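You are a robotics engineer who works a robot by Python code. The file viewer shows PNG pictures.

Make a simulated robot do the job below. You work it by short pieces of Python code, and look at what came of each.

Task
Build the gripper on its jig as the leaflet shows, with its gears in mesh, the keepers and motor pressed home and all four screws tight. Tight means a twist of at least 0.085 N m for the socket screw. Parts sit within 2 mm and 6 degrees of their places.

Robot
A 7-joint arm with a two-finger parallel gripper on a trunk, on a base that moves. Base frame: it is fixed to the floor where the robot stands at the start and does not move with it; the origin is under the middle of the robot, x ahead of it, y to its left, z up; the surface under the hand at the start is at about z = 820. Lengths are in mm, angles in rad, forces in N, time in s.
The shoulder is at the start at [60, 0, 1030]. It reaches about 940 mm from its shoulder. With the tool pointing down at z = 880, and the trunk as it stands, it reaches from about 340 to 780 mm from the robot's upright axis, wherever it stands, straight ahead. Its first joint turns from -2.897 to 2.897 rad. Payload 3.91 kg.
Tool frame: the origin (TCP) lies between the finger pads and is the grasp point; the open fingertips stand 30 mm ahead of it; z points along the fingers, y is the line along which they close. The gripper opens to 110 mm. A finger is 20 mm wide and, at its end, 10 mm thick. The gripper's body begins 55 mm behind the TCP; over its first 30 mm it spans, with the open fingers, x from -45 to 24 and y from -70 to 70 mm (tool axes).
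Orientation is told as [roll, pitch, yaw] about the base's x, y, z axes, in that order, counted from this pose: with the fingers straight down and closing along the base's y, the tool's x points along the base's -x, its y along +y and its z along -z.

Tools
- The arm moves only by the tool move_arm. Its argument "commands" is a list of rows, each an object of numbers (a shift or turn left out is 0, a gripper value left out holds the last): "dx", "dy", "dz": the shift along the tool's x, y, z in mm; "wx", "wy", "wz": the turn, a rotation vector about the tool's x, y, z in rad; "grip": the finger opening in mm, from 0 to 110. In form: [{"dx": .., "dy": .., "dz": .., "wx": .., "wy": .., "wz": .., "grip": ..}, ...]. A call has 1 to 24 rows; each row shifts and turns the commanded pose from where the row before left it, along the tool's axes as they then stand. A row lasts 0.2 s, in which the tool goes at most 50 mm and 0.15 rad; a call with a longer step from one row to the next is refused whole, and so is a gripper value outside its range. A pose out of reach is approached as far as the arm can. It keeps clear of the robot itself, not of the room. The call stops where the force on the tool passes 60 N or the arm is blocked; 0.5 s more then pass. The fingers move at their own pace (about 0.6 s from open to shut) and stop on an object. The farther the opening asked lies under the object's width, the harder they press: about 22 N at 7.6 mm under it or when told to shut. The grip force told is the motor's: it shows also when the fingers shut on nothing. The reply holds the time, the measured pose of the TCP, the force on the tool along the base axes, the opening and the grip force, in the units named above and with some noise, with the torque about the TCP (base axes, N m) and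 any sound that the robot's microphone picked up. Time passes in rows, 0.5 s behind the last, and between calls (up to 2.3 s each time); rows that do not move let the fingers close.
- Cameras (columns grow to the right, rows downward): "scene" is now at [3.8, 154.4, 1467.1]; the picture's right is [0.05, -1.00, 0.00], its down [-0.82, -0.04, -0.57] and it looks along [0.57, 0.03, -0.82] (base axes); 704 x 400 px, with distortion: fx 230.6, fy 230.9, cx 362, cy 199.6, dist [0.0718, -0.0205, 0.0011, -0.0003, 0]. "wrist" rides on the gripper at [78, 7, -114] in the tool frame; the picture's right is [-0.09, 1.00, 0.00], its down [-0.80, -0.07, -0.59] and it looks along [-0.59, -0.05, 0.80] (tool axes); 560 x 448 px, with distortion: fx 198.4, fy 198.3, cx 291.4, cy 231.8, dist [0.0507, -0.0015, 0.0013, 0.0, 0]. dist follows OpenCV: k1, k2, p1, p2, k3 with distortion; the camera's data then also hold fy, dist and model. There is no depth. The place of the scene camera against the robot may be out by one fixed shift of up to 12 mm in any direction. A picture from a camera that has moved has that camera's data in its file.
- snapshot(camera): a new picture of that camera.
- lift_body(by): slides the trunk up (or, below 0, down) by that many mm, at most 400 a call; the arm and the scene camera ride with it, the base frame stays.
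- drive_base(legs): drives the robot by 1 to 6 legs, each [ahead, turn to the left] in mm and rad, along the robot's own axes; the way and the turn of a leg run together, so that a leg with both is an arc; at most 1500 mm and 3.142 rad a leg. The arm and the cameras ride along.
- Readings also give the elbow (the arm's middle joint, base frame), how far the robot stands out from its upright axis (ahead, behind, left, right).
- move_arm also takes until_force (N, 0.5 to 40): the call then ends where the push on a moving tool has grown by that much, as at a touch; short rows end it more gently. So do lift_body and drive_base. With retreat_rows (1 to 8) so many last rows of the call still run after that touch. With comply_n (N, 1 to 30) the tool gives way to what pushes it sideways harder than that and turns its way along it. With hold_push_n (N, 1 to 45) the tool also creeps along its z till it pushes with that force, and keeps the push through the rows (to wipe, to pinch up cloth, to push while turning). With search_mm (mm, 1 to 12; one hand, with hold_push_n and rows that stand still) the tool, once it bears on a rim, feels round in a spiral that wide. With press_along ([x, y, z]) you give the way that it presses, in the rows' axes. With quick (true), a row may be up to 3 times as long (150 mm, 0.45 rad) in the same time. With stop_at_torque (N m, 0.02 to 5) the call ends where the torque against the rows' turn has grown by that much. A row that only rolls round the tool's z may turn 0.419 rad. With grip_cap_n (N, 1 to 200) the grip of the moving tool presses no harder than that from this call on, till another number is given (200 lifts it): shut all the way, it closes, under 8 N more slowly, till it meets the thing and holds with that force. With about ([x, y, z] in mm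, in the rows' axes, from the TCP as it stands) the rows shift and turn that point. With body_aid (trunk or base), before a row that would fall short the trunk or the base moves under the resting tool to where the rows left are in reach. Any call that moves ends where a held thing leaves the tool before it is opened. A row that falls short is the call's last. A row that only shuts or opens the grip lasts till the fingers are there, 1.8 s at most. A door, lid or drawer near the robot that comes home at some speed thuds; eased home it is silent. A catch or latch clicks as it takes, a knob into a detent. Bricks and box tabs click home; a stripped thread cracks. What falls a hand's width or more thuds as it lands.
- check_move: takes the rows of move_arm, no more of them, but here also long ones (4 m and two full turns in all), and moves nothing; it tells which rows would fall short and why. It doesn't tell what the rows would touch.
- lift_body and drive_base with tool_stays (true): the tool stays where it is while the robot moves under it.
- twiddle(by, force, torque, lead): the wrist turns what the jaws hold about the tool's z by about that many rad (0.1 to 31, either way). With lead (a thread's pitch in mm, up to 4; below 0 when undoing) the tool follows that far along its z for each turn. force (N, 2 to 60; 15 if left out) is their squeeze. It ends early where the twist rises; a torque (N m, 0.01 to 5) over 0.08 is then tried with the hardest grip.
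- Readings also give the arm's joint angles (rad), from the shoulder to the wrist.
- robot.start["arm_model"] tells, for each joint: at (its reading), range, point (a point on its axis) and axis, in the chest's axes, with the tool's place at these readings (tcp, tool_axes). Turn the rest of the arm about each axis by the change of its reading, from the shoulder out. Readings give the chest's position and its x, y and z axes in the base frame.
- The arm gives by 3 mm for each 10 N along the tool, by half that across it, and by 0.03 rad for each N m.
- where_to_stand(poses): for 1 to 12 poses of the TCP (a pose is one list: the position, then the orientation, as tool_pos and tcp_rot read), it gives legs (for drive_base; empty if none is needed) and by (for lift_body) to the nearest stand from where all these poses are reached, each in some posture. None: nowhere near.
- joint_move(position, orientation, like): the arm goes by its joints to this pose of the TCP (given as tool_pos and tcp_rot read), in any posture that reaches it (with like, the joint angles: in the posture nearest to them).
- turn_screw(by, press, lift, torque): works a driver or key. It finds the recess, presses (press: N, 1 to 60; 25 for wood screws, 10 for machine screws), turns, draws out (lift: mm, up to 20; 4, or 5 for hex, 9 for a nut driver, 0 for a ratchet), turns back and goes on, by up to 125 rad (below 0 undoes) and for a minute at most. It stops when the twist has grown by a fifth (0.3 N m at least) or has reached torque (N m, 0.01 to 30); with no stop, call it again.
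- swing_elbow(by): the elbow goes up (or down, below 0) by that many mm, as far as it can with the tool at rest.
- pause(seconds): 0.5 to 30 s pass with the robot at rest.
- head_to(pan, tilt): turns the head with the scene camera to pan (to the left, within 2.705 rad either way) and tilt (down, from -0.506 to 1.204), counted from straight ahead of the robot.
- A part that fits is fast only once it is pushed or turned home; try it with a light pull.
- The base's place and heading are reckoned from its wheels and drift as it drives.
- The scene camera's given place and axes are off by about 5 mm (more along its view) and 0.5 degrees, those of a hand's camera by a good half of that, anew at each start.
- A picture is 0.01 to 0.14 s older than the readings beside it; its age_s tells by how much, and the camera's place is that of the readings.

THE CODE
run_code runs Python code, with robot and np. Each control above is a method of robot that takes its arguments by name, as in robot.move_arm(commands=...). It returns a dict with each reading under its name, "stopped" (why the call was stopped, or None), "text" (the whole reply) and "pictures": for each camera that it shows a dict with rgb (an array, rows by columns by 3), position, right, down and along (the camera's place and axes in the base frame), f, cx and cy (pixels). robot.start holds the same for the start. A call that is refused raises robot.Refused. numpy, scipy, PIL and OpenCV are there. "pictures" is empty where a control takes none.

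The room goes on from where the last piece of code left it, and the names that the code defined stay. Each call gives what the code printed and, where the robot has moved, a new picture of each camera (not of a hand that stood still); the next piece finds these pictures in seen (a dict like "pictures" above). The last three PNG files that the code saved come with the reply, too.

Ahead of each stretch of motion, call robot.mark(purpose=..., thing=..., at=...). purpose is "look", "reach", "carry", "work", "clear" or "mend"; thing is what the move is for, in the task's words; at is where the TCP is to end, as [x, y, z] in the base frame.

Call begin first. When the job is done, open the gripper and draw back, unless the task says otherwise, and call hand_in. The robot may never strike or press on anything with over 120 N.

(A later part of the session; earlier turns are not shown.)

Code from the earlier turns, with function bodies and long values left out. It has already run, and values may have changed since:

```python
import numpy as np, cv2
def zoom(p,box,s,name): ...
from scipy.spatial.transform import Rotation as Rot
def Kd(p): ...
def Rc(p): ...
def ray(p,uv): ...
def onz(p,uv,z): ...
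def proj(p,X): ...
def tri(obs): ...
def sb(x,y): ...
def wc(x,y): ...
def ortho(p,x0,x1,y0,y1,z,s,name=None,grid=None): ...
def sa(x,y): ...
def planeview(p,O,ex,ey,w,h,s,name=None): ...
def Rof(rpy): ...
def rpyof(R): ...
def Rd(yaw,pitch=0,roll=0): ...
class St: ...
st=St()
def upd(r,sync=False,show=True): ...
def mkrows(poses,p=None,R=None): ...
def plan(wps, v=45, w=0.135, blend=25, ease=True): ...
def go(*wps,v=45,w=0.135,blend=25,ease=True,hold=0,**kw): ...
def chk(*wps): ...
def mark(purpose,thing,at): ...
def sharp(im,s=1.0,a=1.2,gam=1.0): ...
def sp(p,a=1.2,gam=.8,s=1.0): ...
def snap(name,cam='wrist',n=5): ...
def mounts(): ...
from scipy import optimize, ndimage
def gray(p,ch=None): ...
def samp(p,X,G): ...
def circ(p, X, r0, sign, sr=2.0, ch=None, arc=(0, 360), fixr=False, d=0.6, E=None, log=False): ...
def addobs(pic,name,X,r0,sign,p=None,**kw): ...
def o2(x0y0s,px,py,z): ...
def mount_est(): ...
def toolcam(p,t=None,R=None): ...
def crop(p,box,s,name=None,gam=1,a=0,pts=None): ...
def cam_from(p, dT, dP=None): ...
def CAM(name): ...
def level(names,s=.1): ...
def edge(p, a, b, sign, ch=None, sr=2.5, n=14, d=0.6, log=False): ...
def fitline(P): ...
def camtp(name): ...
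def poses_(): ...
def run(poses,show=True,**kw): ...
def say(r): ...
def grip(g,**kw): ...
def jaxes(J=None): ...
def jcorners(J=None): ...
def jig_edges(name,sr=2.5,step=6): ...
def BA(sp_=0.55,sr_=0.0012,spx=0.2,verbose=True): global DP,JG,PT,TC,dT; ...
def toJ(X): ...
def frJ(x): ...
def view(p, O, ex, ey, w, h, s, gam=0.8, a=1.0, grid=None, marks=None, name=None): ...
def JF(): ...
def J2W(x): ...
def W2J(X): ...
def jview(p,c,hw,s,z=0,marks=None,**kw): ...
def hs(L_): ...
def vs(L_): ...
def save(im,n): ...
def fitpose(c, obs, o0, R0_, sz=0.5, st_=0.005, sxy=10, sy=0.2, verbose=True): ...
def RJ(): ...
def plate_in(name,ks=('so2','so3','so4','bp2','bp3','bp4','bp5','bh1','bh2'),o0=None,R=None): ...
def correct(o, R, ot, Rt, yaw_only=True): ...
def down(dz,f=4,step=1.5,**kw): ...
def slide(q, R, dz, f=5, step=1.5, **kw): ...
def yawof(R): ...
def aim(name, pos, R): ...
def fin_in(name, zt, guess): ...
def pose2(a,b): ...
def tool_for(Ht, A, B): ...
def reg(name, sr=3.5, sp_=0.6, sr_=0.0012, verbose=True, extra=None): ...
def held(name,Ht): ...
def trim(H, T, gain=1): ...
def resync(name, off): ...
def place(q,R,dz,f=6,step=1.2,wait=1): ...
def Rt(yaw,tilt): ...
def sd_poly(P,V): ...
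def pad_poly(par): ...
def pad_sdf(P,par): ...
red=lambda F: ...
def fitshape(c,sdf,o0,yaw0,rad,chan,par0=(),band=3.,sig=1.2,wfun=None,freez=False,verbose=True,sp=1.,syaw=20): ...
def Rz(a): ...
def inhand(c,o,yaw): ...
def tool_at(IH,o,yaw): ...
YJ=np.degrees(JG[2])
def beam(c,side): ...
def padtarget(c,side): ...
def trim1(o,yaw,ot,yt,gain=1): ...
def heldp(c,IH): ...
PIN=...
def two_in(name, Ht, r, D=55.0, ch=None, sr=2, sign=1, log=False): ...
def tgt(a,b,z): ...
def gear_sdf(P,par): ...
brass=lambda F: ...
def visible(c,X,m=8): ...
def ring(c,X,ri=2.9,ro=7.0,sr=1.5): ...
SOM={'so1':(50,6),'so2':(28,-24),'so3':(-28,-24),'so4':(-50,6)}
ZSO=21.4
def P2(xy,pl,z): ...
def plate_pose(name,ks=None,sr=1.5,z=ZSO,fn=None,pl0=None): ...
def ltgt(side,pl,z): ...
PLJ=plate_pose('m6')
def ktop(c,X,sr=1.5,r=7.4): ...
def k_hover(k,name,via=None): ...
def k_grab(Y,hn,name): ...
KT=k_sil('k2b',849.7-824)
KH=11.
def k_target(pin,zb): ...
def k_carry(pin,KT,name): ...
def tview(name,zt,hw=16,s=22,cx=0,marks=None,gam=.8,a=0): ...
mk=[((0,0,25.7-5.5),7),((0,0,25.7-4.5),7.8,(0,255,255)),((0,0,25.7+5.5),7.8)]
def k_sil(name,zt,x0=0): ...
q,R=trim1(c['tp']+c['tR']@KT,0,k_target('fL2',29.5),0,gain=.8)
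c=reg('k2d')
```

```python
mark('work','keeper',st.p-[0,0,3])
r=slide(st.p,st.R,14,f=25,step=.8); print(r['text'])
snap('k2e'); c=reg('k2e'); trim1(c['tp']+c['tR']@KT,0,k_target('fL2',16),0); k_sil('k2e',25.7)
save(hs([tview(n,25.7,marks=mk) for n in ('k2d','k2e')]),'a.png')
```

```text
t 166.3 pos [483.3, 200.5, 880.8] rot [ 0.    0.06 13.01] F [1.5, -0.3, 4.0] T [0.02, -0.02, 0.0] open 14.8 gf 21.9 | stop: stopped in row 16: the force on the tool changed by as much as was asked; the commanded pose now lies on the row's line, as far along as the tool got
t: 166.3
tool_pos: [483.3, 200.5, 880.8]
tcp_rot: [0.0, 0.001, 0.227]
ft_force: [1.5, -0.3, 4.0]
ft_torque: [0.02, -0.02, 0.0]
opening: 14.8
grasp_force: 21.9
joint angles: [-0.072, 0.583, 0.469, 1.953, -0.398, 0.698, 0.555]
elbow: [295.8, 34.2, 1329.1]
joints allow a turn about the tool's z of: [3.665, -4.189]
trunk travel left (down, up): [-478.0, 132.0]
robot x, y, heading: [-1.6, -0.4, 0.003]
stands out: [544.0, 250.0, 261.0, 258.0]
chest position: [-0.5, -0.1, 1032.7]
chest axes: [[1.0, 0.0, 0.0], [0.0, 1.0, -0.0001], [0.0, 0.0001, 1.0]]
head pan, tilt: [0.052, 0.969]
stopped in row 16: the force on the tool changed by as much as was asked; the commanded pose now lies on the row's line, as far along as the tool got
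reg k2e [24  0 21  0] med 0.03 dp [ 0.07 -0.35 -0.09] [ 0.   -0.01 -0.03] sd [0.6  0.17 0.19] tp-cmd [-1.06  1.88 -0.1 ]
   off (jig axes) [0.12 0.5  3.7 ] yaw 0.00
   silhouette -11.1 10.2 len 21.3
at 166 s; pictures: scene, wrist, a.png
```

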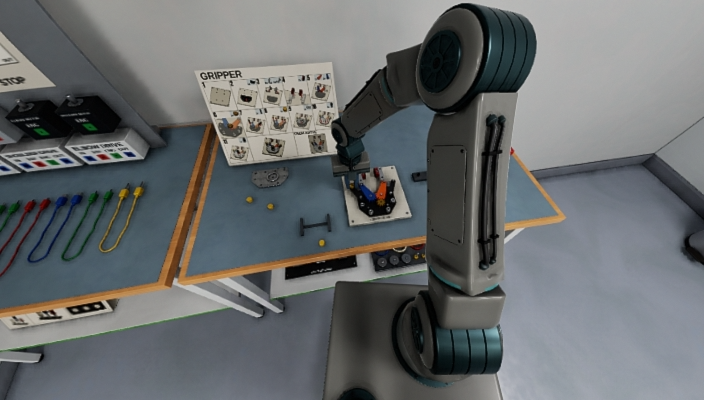

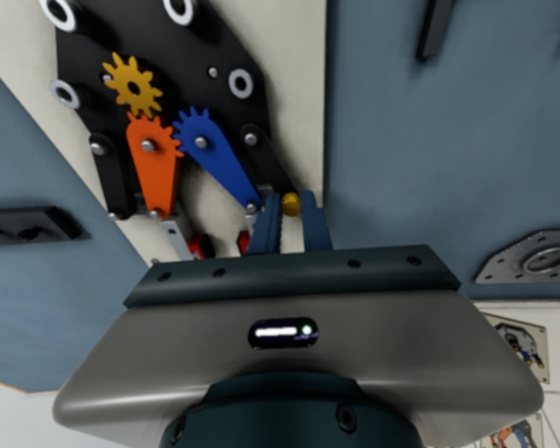

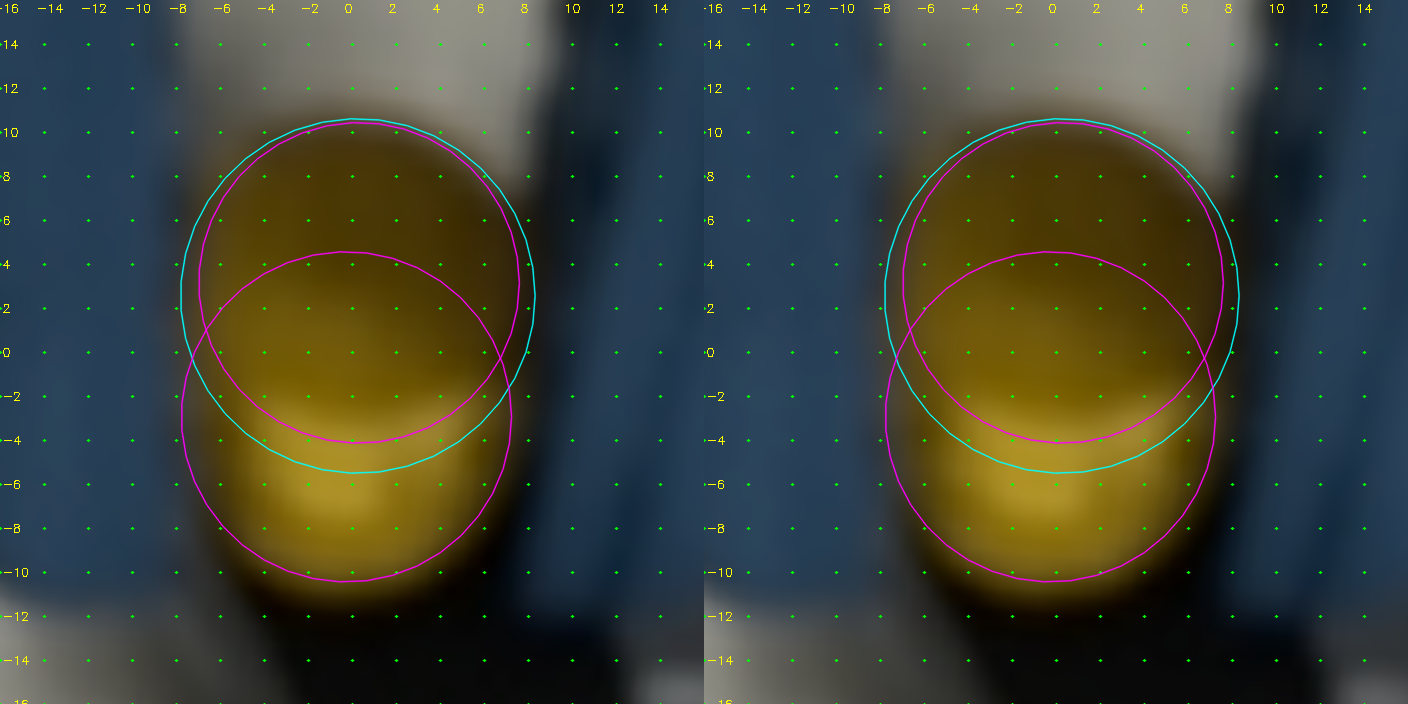

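```python
r=slide(st.p,st.R,24,f=36,step=1.5)
snap('k2f'); c=reg('k2f'); trim1(c['tp']+c['tR']@KT,0,k_target('fL2',16),0); k_sil('k2f',25.7); print(st.r['chest position'])
save(hs([tview(n,25.7,marks=mk,hw=24,s=15) for n in ('k2e','k2f')]),'a.png')
```

```text
t 169.1 pos [483.7, 202.6, 880.1] rot [-0.34  0.11 13.12] F [-1.0, -0.1, 4.4] T [0.03, 0.05, 0.02] open 14.8 gf 22.3 | stop: stopped in row 11: the force on the tool changed by as much as was asked; the commanded pose now lies on the row's line, as far along as the tool got
    ['heard: snap']
reg k2f [24  0 20  0] med 0.05 dp [-0.12  1.13 -0.7 ] [0.02 0.04 0.07] sd [0.62 0.18 0.21] tp-cmd [-1.11  2.47  0.23]
   off (jig axes) [-0.35  0.64  4.04] yaw 0.00
   silhouette -11.05 10.25 len 21.3
[-0.7, -0.1, 1032.6]
at 169 s; pictures: scene, wrist, a.png
```

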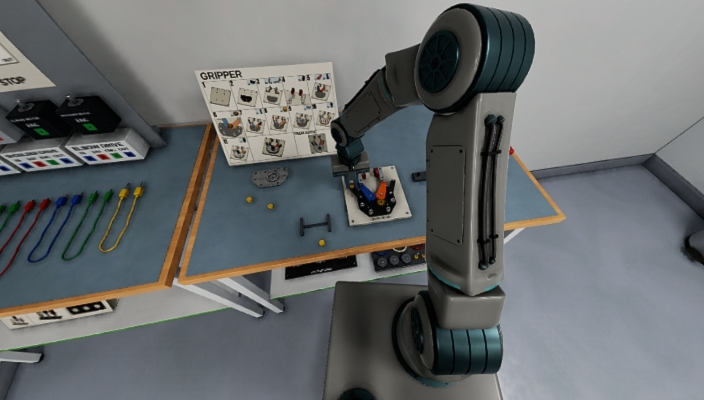

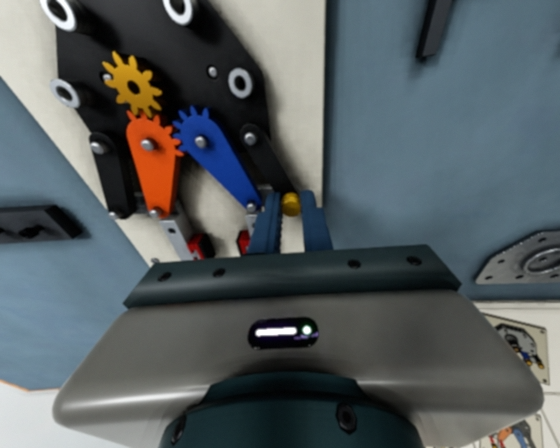

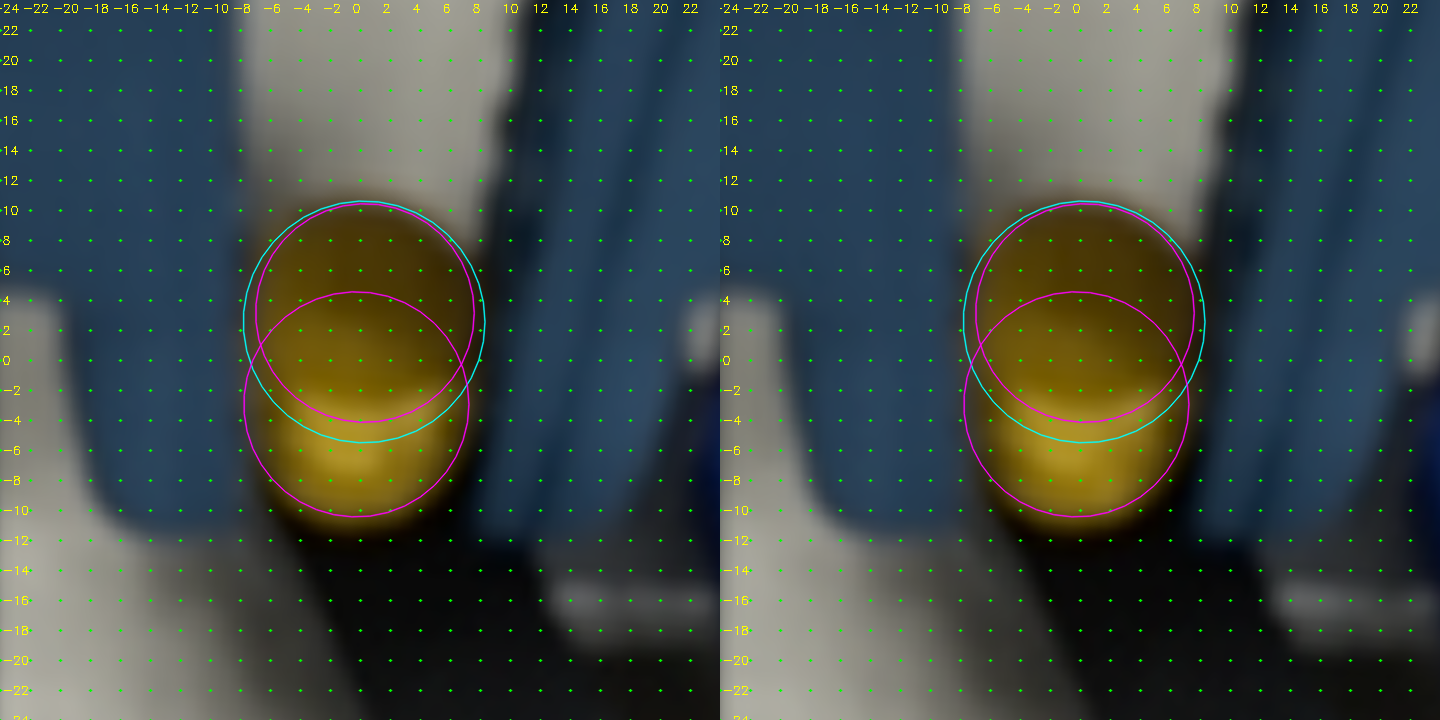

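```python
def k_grab(Y,hn,name):
    q,R=aim(hn,np.r_[Y[:2],851.6],Rd(YJ))
    run(plan([(q,R,26)],v=20)+[(q,R,None),(q,R,0)])
    snap(name); c=CAM(name); z=np.mean([c['tp'][2],st.r['tool_pos'][2]]); print('z',c['tp'][2],st.r['tool_pos'][2],st.p[2])
    T=k_sil(name,z-824.15); print('in hand',T); return T
mark('clear','keeper',st.p+[0,0,38])
grip(21)
snap('k2g'); c=reg('k2g')
jview(c,(-20,20),(75,40),10,z=25.5,gam=.7,grid=5,name='b.png',marks=[((*PIN[k],25.5),2.4) for k in PIN]);
Y=k_hover('k1','k1a')
KT=k_grab(Y,'k1a','k1b')
PIN['fL1']=(-39.85,25.6)
c=k_carry('fL1',KT,'k1c')
trim1(c['tp']+c['tR']@KT,0,k_target('fL1',29.5),0)
mk=[((KT[0],0,KT[2]-5.5),7),((KT[0],0,KT[2]+5.5),7.8)]
save(hs([tview(n,KT[2],marks=mk) for n in ('k1b','k1c')]),'a.png')
jview(c,(-20,20),(75,40),10,z=25.5,gam=.7,grid=5,name='c.png',marks=[((*PIN[k],25.5),2.4) for k in PIN]+[((*PIN['fL2'],30.5),7.5,(0,255,255))]);
```

```text
t 170.0 pos [483.7, 202.7, 880.2] rot [-0.34  0.11 13.18] F [-0.4, 0.1, 0.1] T [0.02, -0.01, -0.01] open 20.9 gf 0.1 | stop: None
    ['mean force: [-0.17, -0.02, 0.11]']
reg k2g [24  0 19  0] med 0.06 dp [-0.12  1.08 -0.72] [0.02 0.04 0.07] sd [0.62 0.19 0.21] tp-cmd [-1.17  2.51  0.33]
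t 172.1 pos [281.3, 278.9, 880.5] rot [-0.06 -0.11 13.01] F [-0.9, -0.2, 0.1] T [0.01, 0.02, 0.03] open 31.9 gf 0.1 | stop: None
[286.04 277.88 828.2 ] 8.165672062679159 5.055275313563221 [-1.87  1.33 -0.56]
t 173.6 pos [286.2, 276.3, 849.8] rot [-0.11  0.   12.49] F [-0.4, -0.2, -0.3] T [0.0, 0.01, 0.02] open 15.0 gf 21.7 | stop: None
    ['mean force: [0.28, 0.04, -0.09]']
z 851.1751899016245 849.8 852.1566195029966
   silhouette -10.75 10.4 len 21.15
in hand [-0.17  0.05 26.34]
t 176.0 pos [490.6, 167.9, 890.6] rot [-0.11 -0.06 13.01] F [-0.2, -0.4, -0.4] T [-0.01, -0.01, 0.01] open 15.0 gf 21.7 | stop: None
    ['mean force: [0.07, -0.15, -0.21]']
reg k1c [33 11 31  0] med 0.04 dp [-0.76 -0.05  0.23] [ 0.06  0.16 -0.03] sd [0.3  0.19 0.16] tp-cmd [-1.9   0.47 -1.44]
   silhouette -13.67 10.48 len 24.15
[-1.6   0.05 26.34] [-0.17  0.05 26.34]
   off (jig axes) [ 1.06 -0.61  0.36] yaw 0.00
at 176 s; pictures: scene, wrist, b.png, a.png, c.png
```

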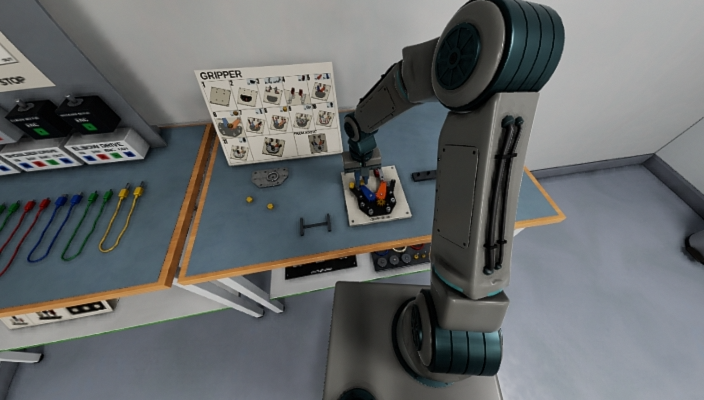

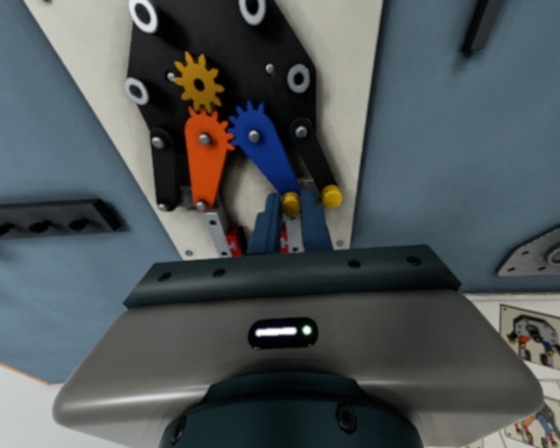

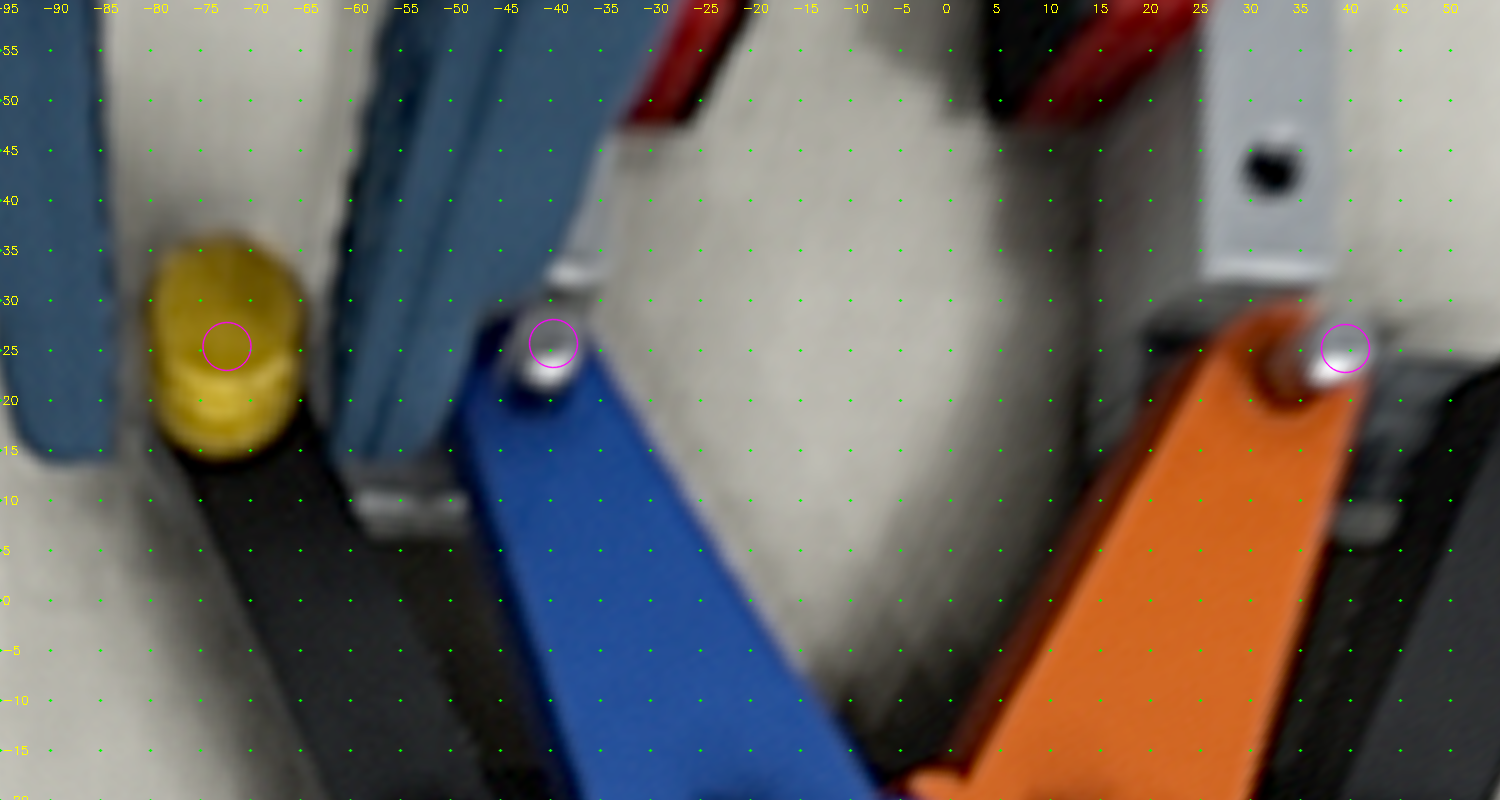

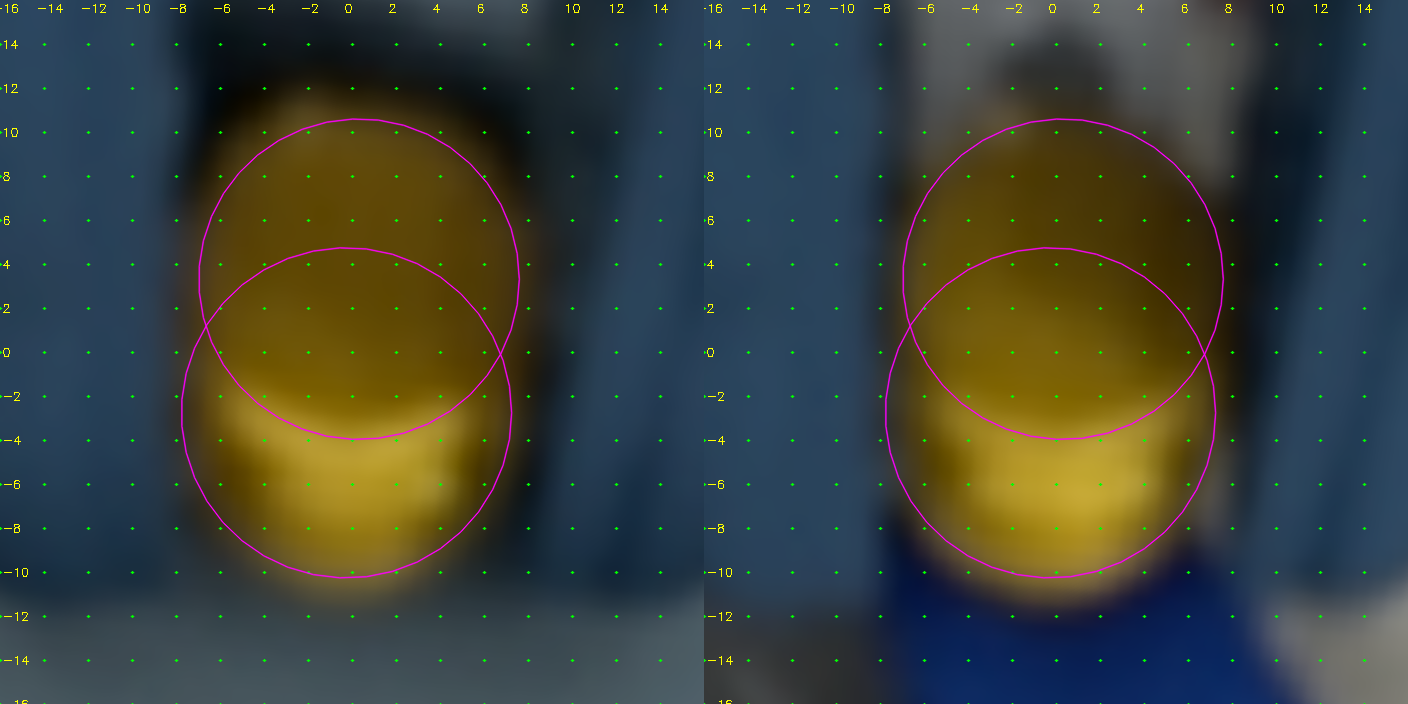

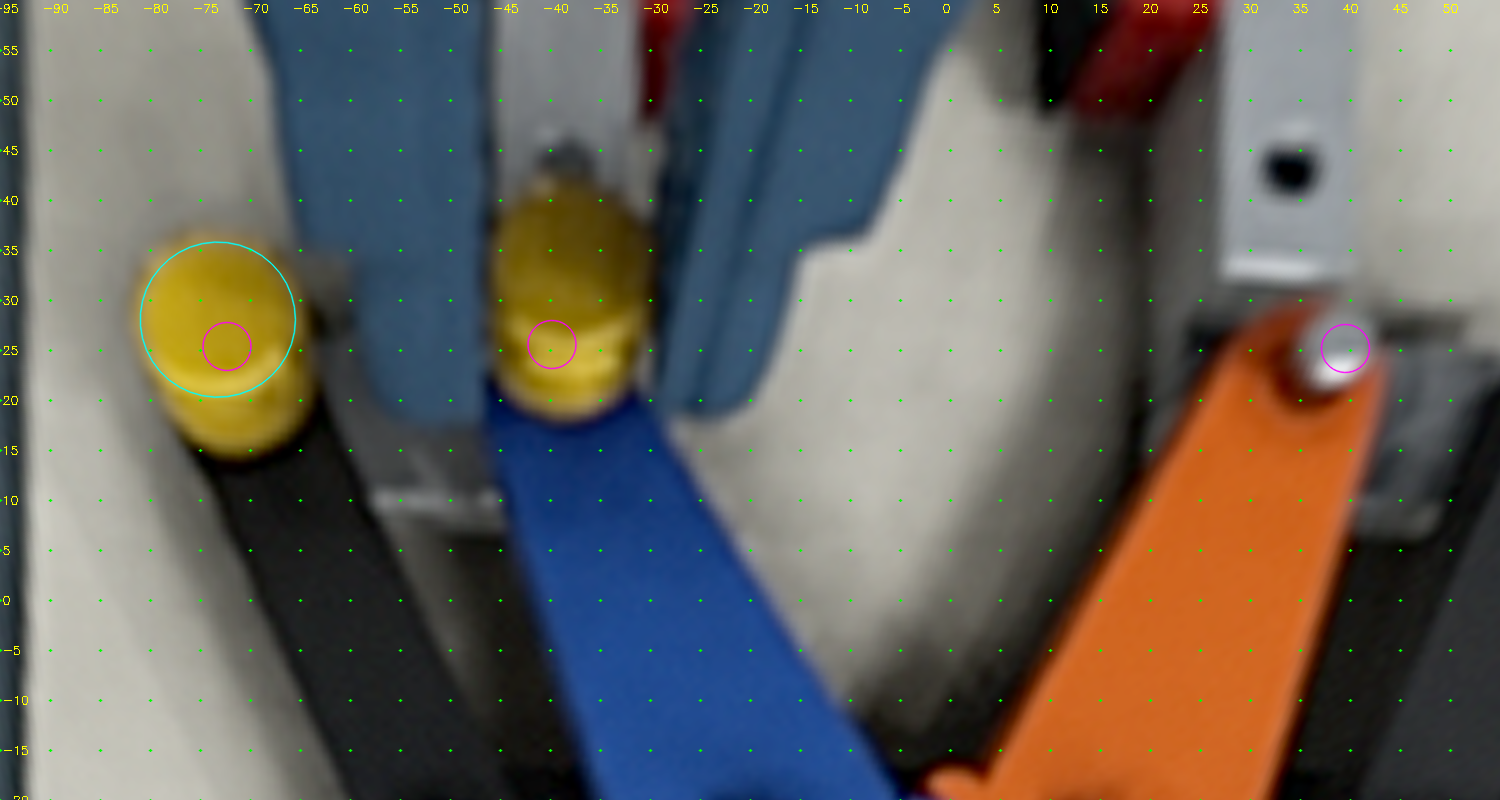

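```python
def k_set(pin,KT,hn,name):
    c=CAM(hn); q,R=trim1(c['tp']+c['tR']@KT,0,k_target(pin,29.5),0,gain=.9)
    place(q,R,19,f=8,step=1.3,wait=0)
    snap(name); c=reg(name); X=c['tp']+c['tR']@KT; trim1(X,0,k_target(pin,16),0)
    h=W2J(X)[2]-KH/2
    if h>22: print('NOT OVER THE PIN',h); return False
    mark('work','keeper',st.p-[0,0,1])
    r=slide(st.p,st.R,26,f=38,step=1.6)
    return 'snap' in r['text']
ok=k_set('fL1',KT,'k1c','k1d'); print(ok)
snap('k1e'); c=reg('k1e'); trim1(c['tp']+c['tR']@KT,0,k_target('fL1',16),0)
jview(c,(-20,20),(75,40),10,z=25.5,gam=.7,grid=5,name='c.png',marks=[((*PIN[k],25.5),2.4) for k in PIN]);
```

```text
off (jig axes) [ 1.06 -0.61  0.36] yaw 0.00
t 179.0 pos [491.2, 170.0, 880.9] rot [-0.11 -0.06 13.01] F [-0.2, -1.0, 1.5] T [-0.03, 0.01, 0.02] open 15.0 gf 22.0 | stop: stopped in row 13: the force on the tool changed by as much as was asked; the commanded pose now lies on the row's line, as far along as the tool got
    ['heard: snap']
reg k1d [32  0 30  0] med 0.03 dp [ 0.05 -0.22  0.07] [-0.01  0.04  0.01] sd [0.59 0.18 0.12] tp-cmd [-1.55  1.09 -0.74]
   off (jig axes) [-0.37  0.41  3.63] yaw 0.00
t 182.1 pos [491.3, 170.5, 880.0] rot [-0.23 -0.17 13.12] F [-0.9, -1.0, 3.4] T [-0.07, 0.09, -0.01] open 15.0 gf 21.6 | stop: stopped in row 13: the force on the tool changed by as much as was asked; the commanded pose now lies on the row's line, as far along as the tool got
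    ['heard: pop']
False
reg k1e [31  0 30  0] med 0.05 dp [ 0.1  -0.68  0.7 ] [-0.03  0.03 -0.03] sd [0.61 0.19 0.14] tp-cmd [-1.97  1.62 -0.34]
   off (jig axes) [-0.96  0.17  3.12] yaw 0.00
at 182 s; pictures: scene, wrist, c.png
```

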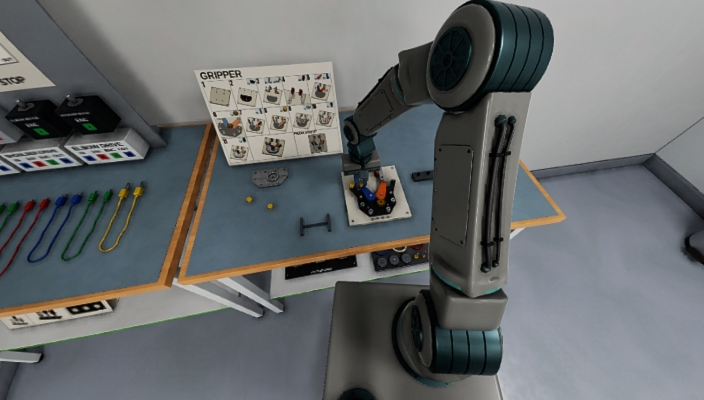

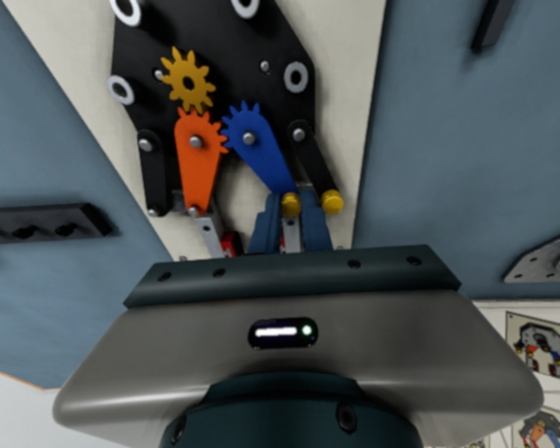

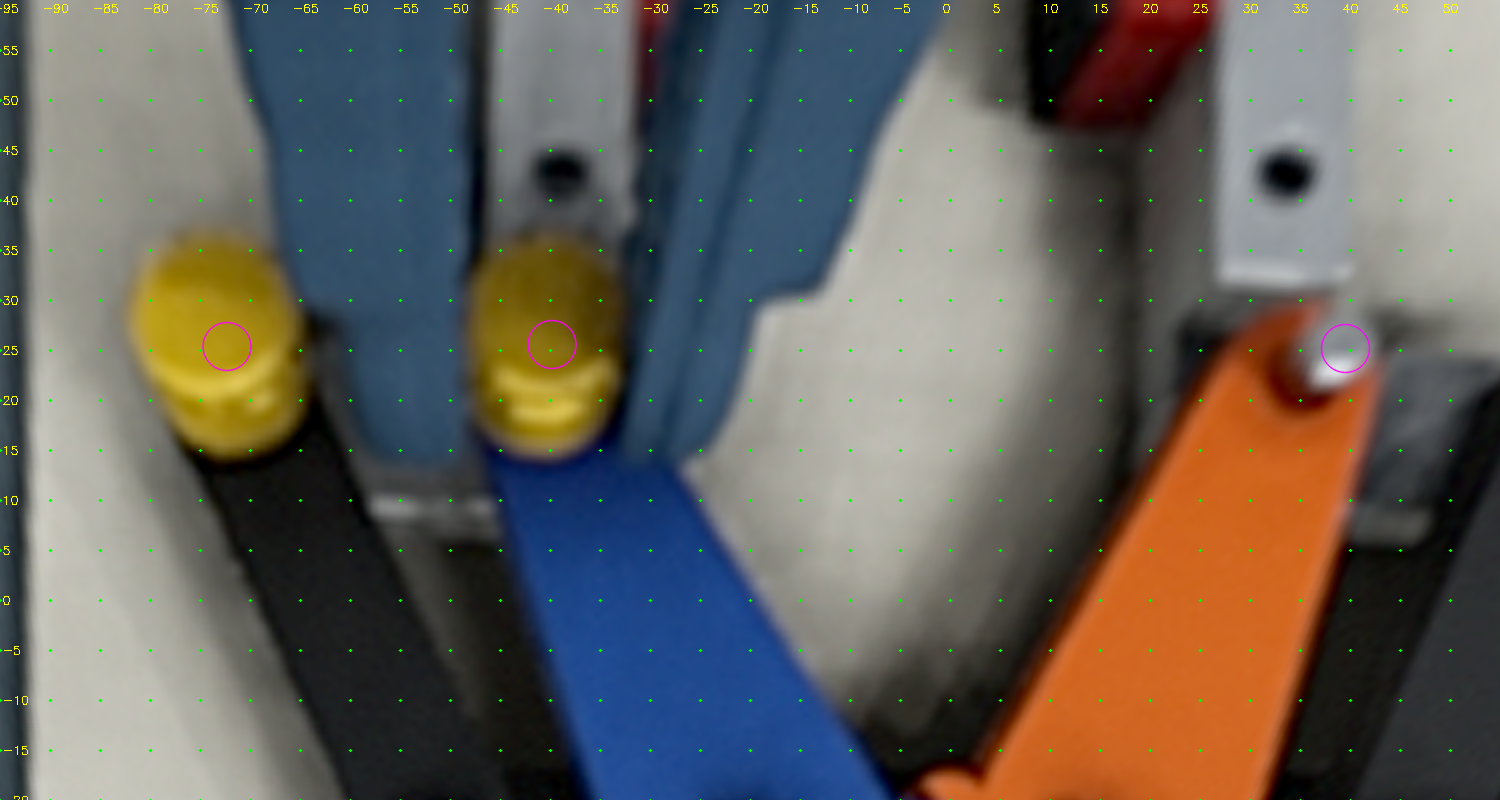

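```python
mark('mend','keeper',st.p)
q=st.p+RJ()@np.array([.6,0,1.5])
run([(q,st.R,None)]*2)
r=slide(st.p,st.R,10,f=12,step=1.0)
snap('k1f'); c=reg('k1f'); trim1(c['tp']+c['tR']@KT,0,k_target('fL1',16),0)
```

```text
t 182.5 pos [491.4, 169.1, 880.9] rot [-0.17 -0.29 13.12] F [0.1, -0.5, 0.3] T [-0.04, 0.0, 0.01] open 15.0 gf 21.7 | stop: None
t 184.4 pos [490.9, 169.3, 880.8] rot [-0.17  0.23 13.06] F [0.3, -0.8, 0.8] T [0.0, -0.02, -0.03] open 15.0 gf 21.5 | stop: stopped in row 7: the force on the tool changed by as much as was asked; the commanded pose now lies on the row's line, as far along as the tool got
reg k1f [31  0 30  0] med 0.05 dp [-0.01  0.03  0.03] [ 0.01 -0.03 -0.1 ] sd [0.59 0.18 0.12] tp-cmd [-1.31  1.62 -0.96]
   off (jig axes) [-0.33  0.64  3.31] yaw 0.00
at 184 s; pictures: scene, wrist
```

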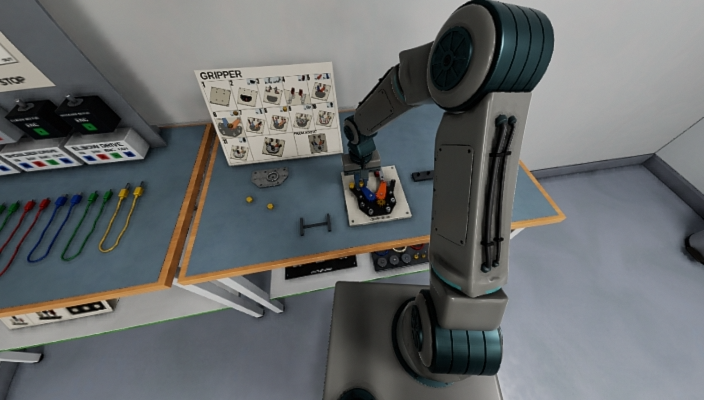

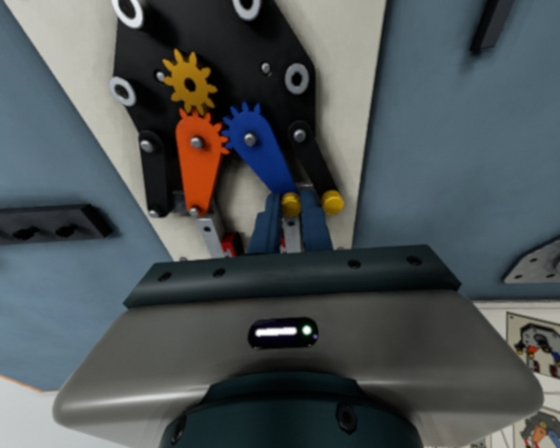

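```python
r=run([(st.p+[0,0,i*.7],st.R,None) for i in range(1,6)]+[(st.p+[0,0,3.5],st.R,None)]*2,until_force=4)
snap('k1g'); c=reg('k1g'); trim1(c['tp']+c['tR']@KT,0,k_target('fL1',16),0)
save(vs([jview(CAM(n),(-45,20),(55,30),12,z=18,gam=.7,grid=5) for n in ('k1f','k1g')]),'a.png')
```

```text
t 185.9 pos [492.4, 170.7, 883.0] rot [-0.17  0.23 13.06] F [0.3, 0.1, 0.1] T [0.0, 0.0, -0.03] open 15.0 gf 22.3 | stop: None
    ['mean force: [-0.21, -0.51, 0.33]']
reg k1g [33  0 30  0] med 0.03 dp [-0.06  0.3   0.64] [-0.01  0.04 -0.01] sd [0.59 0.18 0.12] tp-cmd [ 0.27  2.17 -1.52]
   off (jig axes) [-0.47  2.3   6.25] yaw 0.00
at 186 s; pictures: scene, wrist, a.png
```

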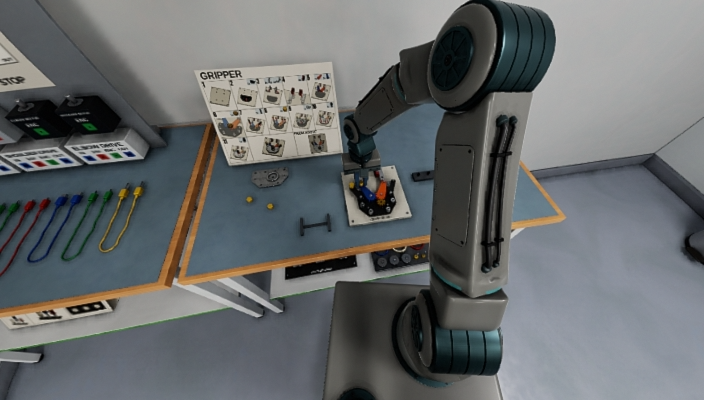

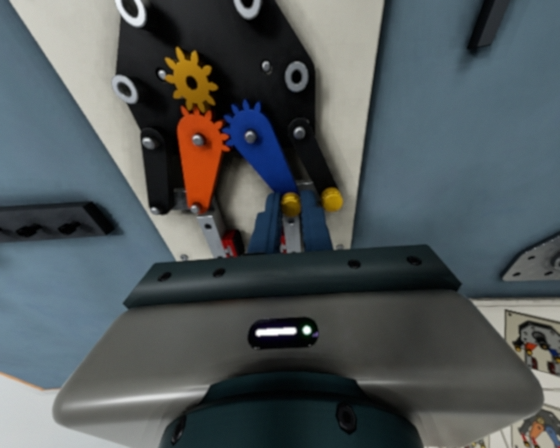

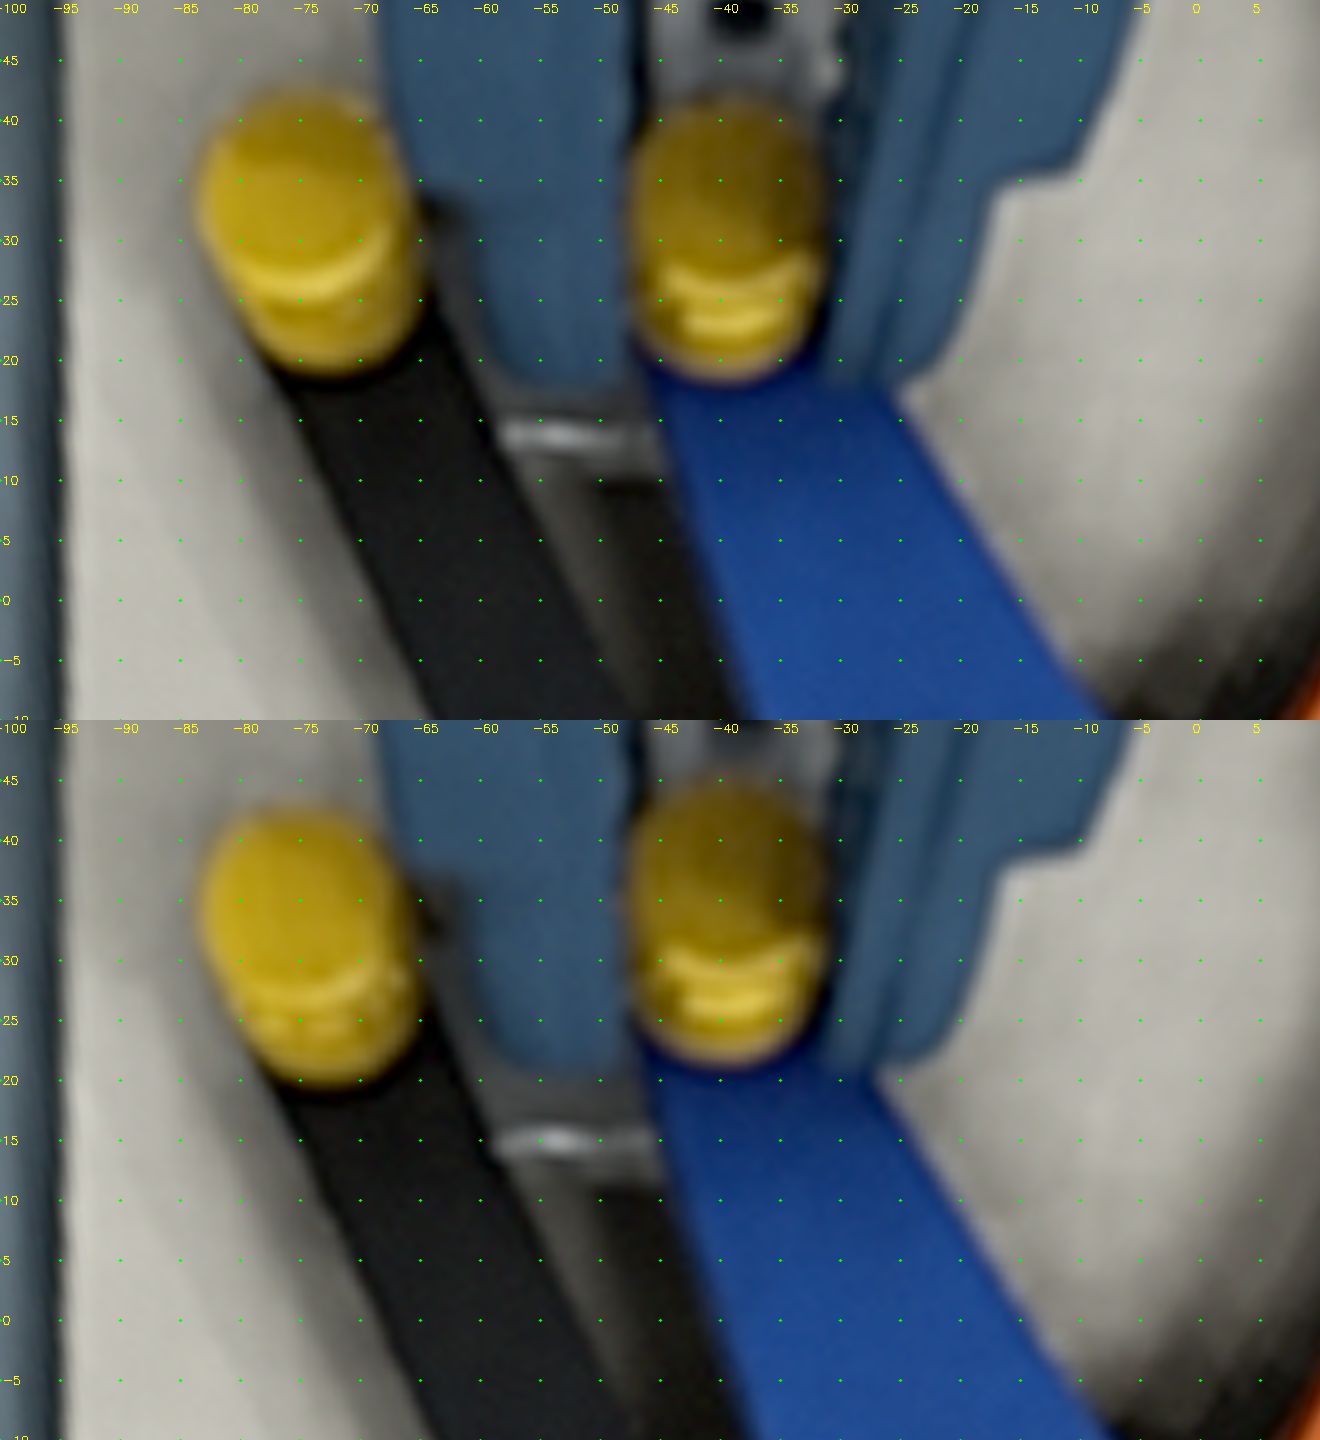

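```python
def regp(name,pl=None,**kw):
    # register on the jig's edges, with the plate's posts fixing what the edges leave open
    c=reg(name,verbose=False); pl=PLJ if pl is None else pl; ex=[]
    for k in SOM:
        X=P2(SOM[k],pl,ZSO)
        if not visible(c,X,10) or not visible(c,X+c['tR'][:,0]*-9,4): continue
        Y,rr,s_=ring(c,X,ri=3.0,ro=6.7,sr=2)
        if s_>7: ex.append((X,proj(c,Y)))
    return reg(name,extra=ex)
plate_pose('k1c'); PLJ=plate_pose('k1c')
for n in ('k1d','k1e','k1f','k1g'):
    plate_pose(n); c=regp(n); trim1(c['tp']+c['tR']@KT,0,k_target('fL1',16),0)
save(vs([jview(CAM(n),(-45,30),(55,30),12,z=18,gam=.7,grid=5) for n in ('k1f','k1g')]),'a.png')
```

```text
plate k1c [  0.18 -58.79] yaw -0.30 n 3 scale 1.0002 res [ 0.06  0.01 -0.09  0.02  0.03 -0.03]
   plate k1c [  0.18 -58.79] yaw -0.30 n 3 scale 1.0002 res [ 0.06  0.01 -0.09  0.02  0.03 -0.03]
   plate k1d [  0.05 -58.49] yaw -0.31 n 2 scale 0.9995 res [ 0.03 -0.   -0.03  0.  ]
reg k1d [32  0 30  0] med 0.04 dp [-0.23 -0.36  0.12] [0.02 0.05 0.01] sd [0.09 0.1  0.11] tp-cmd [-1.83  0.96 -0.68]
   off (jig axes) [-0.32  0.1   3.68] yaw 0.00
   plate k1e [ -0.02 -58.74] yaw -0.40 n 2 scale 0.9993 res [ 0.04 -0.   -0.04  0.  ]
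reg k1e [31  0 30  0] med 0.04 dp [ 0.03 -0.77  0.76] [ 0.01  0.04 -0.02] sd [0.1  0.1  0.11] tp-cmd [-2.04  1.53 -0.28]
   off (jig axes) [-0.9   0.08  3.19] yaw 0.00
   plate k1f [  0.14 -57.63] yaw -0.42 n 2 scale 0.9997 res [ 0.01 -0.   -0.01  0.  ]
reg k1f [32  0 29  0] med 0.06 dp [-1.13 -0.21  0.02] [ 0.   -0.03 -0.08] sd [0.12 0.09 0.11] tp-cmd [-2.44  1.38 -0.97]
   off (jig axes) [-0.35 -0.51  3.3 ] yaw 0.00
   plate k1g [  0.03 -56.93] yaw -0.37 n 2 scale 0.9995 res [ 0.02 -0.   -0.02  0.  ]
reg k1g [32  0 30  0] med 0.04 dp [-1.87 -0.16  0.67] [ 0.02  0.06 -0.  ] sd [0.1  0.11 0.11] tp-cmd [-1.54  1.71 -1.49]
   off (jig axes) [-0.43  0.43  6.28] yaw 0.00
at 186 s; pictures: a.png
```

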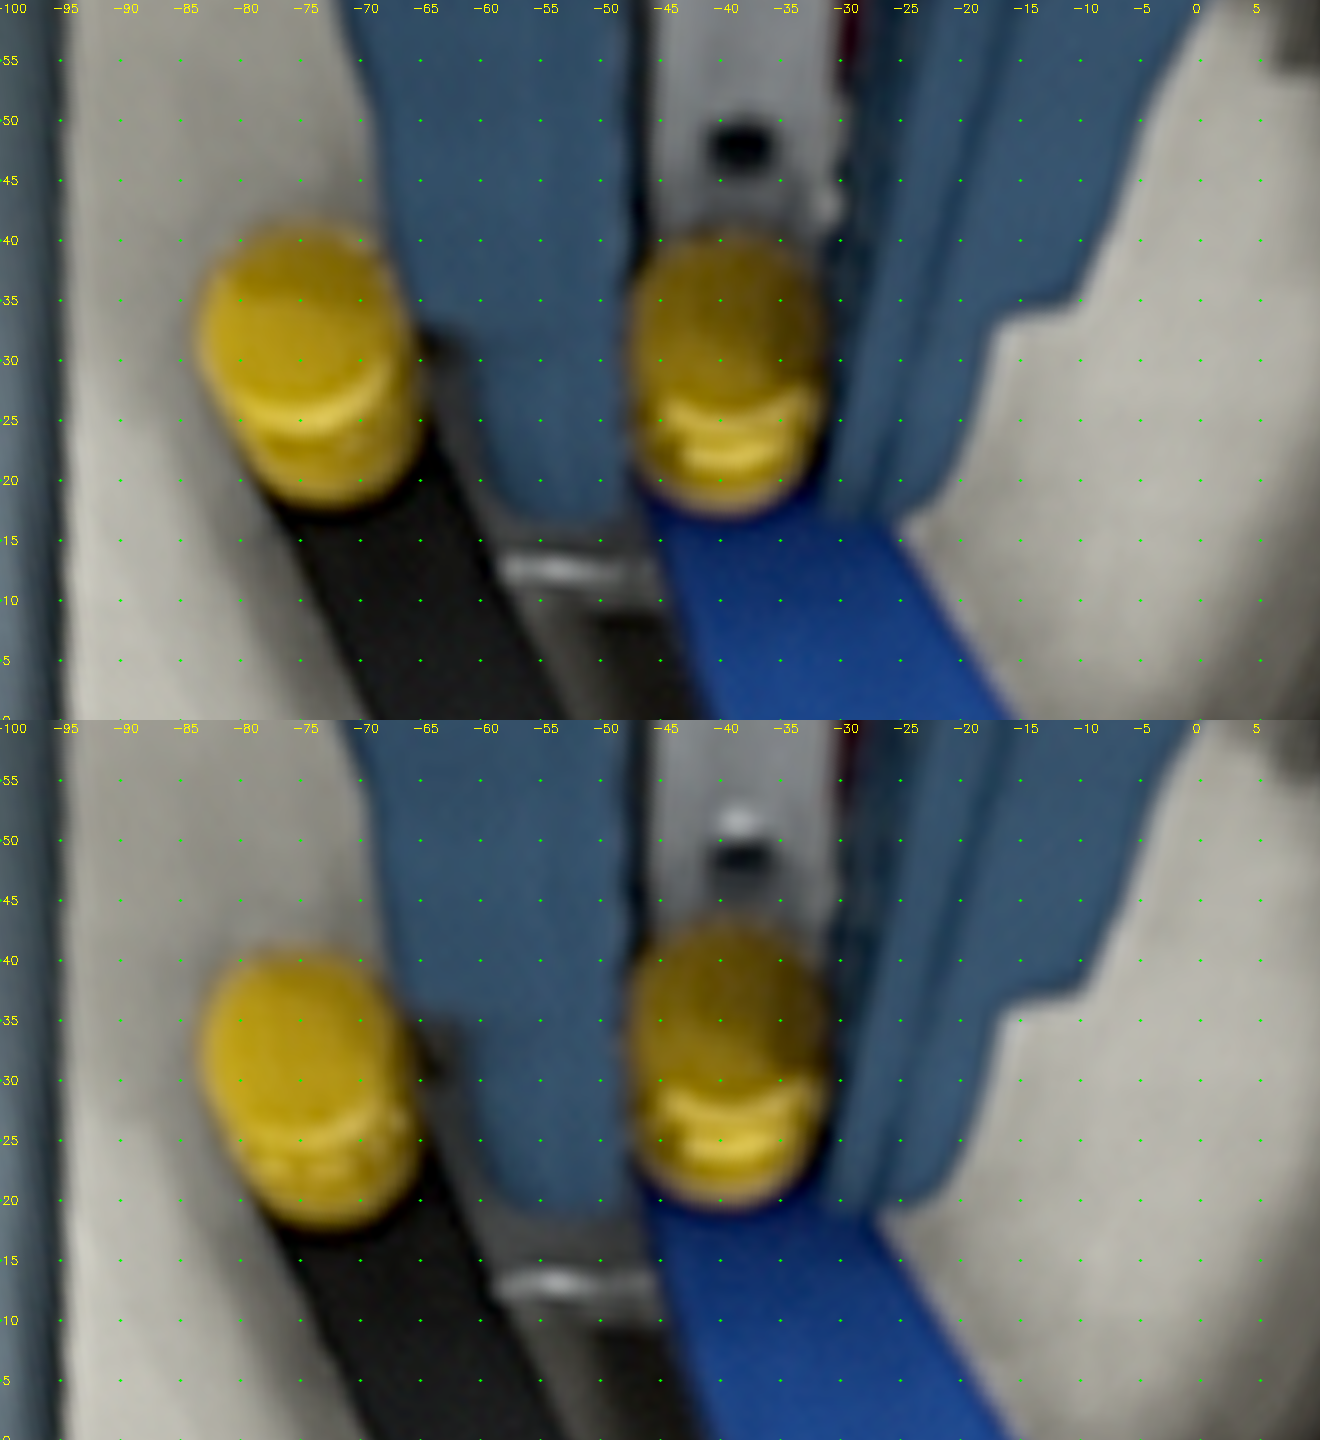

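```python
c=CAM('k1g'); X=c['tp']+c['tR']@KT; q,R=trim1(X,0,k_target('fL1',22.3)+RJ()@[-.1,0,0],0,gain=.7)
r=place(q,R,10,f=8,step=1.2,wait=0)
snap('k1h'); c=regp('k1h'); trim1(c['tp']+c['tR']@KT,0,k_target('fL1',16),0)
```

```text
off (jig axes) [-0.33  0.43 -0.02] yaw 0.00
t 187.8 pos [490.4, 169.6, 879.7] rot [-0.17  0.17 13.06] F [0.3, -0.3, 0.2] T [-0.02, -0.04, -0.02] open 15.0 gf 22.2 | stop: stopped in row 7: the force on the tool changed by as much as was asked; the commanded pose now lies on the row's line, as far along as the tool got
reg k1h [32  0 29  0] med 0.05 dp [ 0.54 -0.76  0.54] [-0.01  0.03 -0.  ] sd [0.12 0.1  0.11] tp-cmd [-1.84  1.66  0.13]
   off (jig axes) [-0.23 -0.14  3.29] yaw 0.00
at 188 s; pictures: scene, wrist
```

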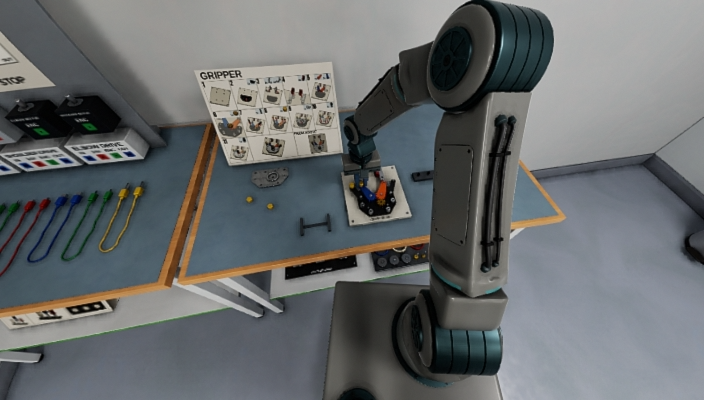

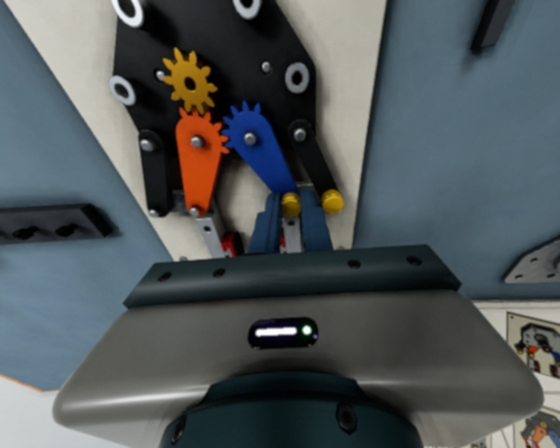

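```python
def push(f,step=1.3):
    r=slide(st.p,st.R,f*.5+5,f=f,step=step); return r
for f in (16,25):
    r=push(f)
    if 'heard' in r['text']: break
snap('k1i'); c=regp('k1i'); trim1(c['tp']+c['tR']@KT,0,k_target('fL1',16),0); print(np.degrees(Rot.from_matrix(c['tR']@Rd(YJ).T).as_rotvec()))
```

```text
t 189.8 pos [490.3, 169.3, 879.7] rot [-0.17  0.23 13.06] F [-0.8, 0.5, 1.3] T [-0.01, 0.05, -0.01] open 15.0 gf 22.3 | stop: stopped in row 7: the force on the tool changed by as much as was asked; the commanded pose now lies on the row's line, as far along as the tool got
t 192.1 pos [492.1, 168.1, 880.8] rot [-0.17  0.17 13.06] F [0.2, -0.2, 3.6] T [0.0, -0.03, 0.0] open 15.0 gf 21.8 | stop: stopped in row 9: the force on the tool changed by as much as was asked; the commanded pose now lies on the row's line, as far along as the tool got
reg k1i [31  0 30  0] med 0.04 dp [ 0.58 -0.79  0.51] [-0.01  0.01  0.  ] sd [0.09 0.1  0.11] tp-cmd [-1.24  1.56  0.1 ]
   off (jig axes) [0.   0.47 3.27] yaw 0.00
[-0.07  0.04  0.35]
at 192 s; pictures: scene, wrist
```

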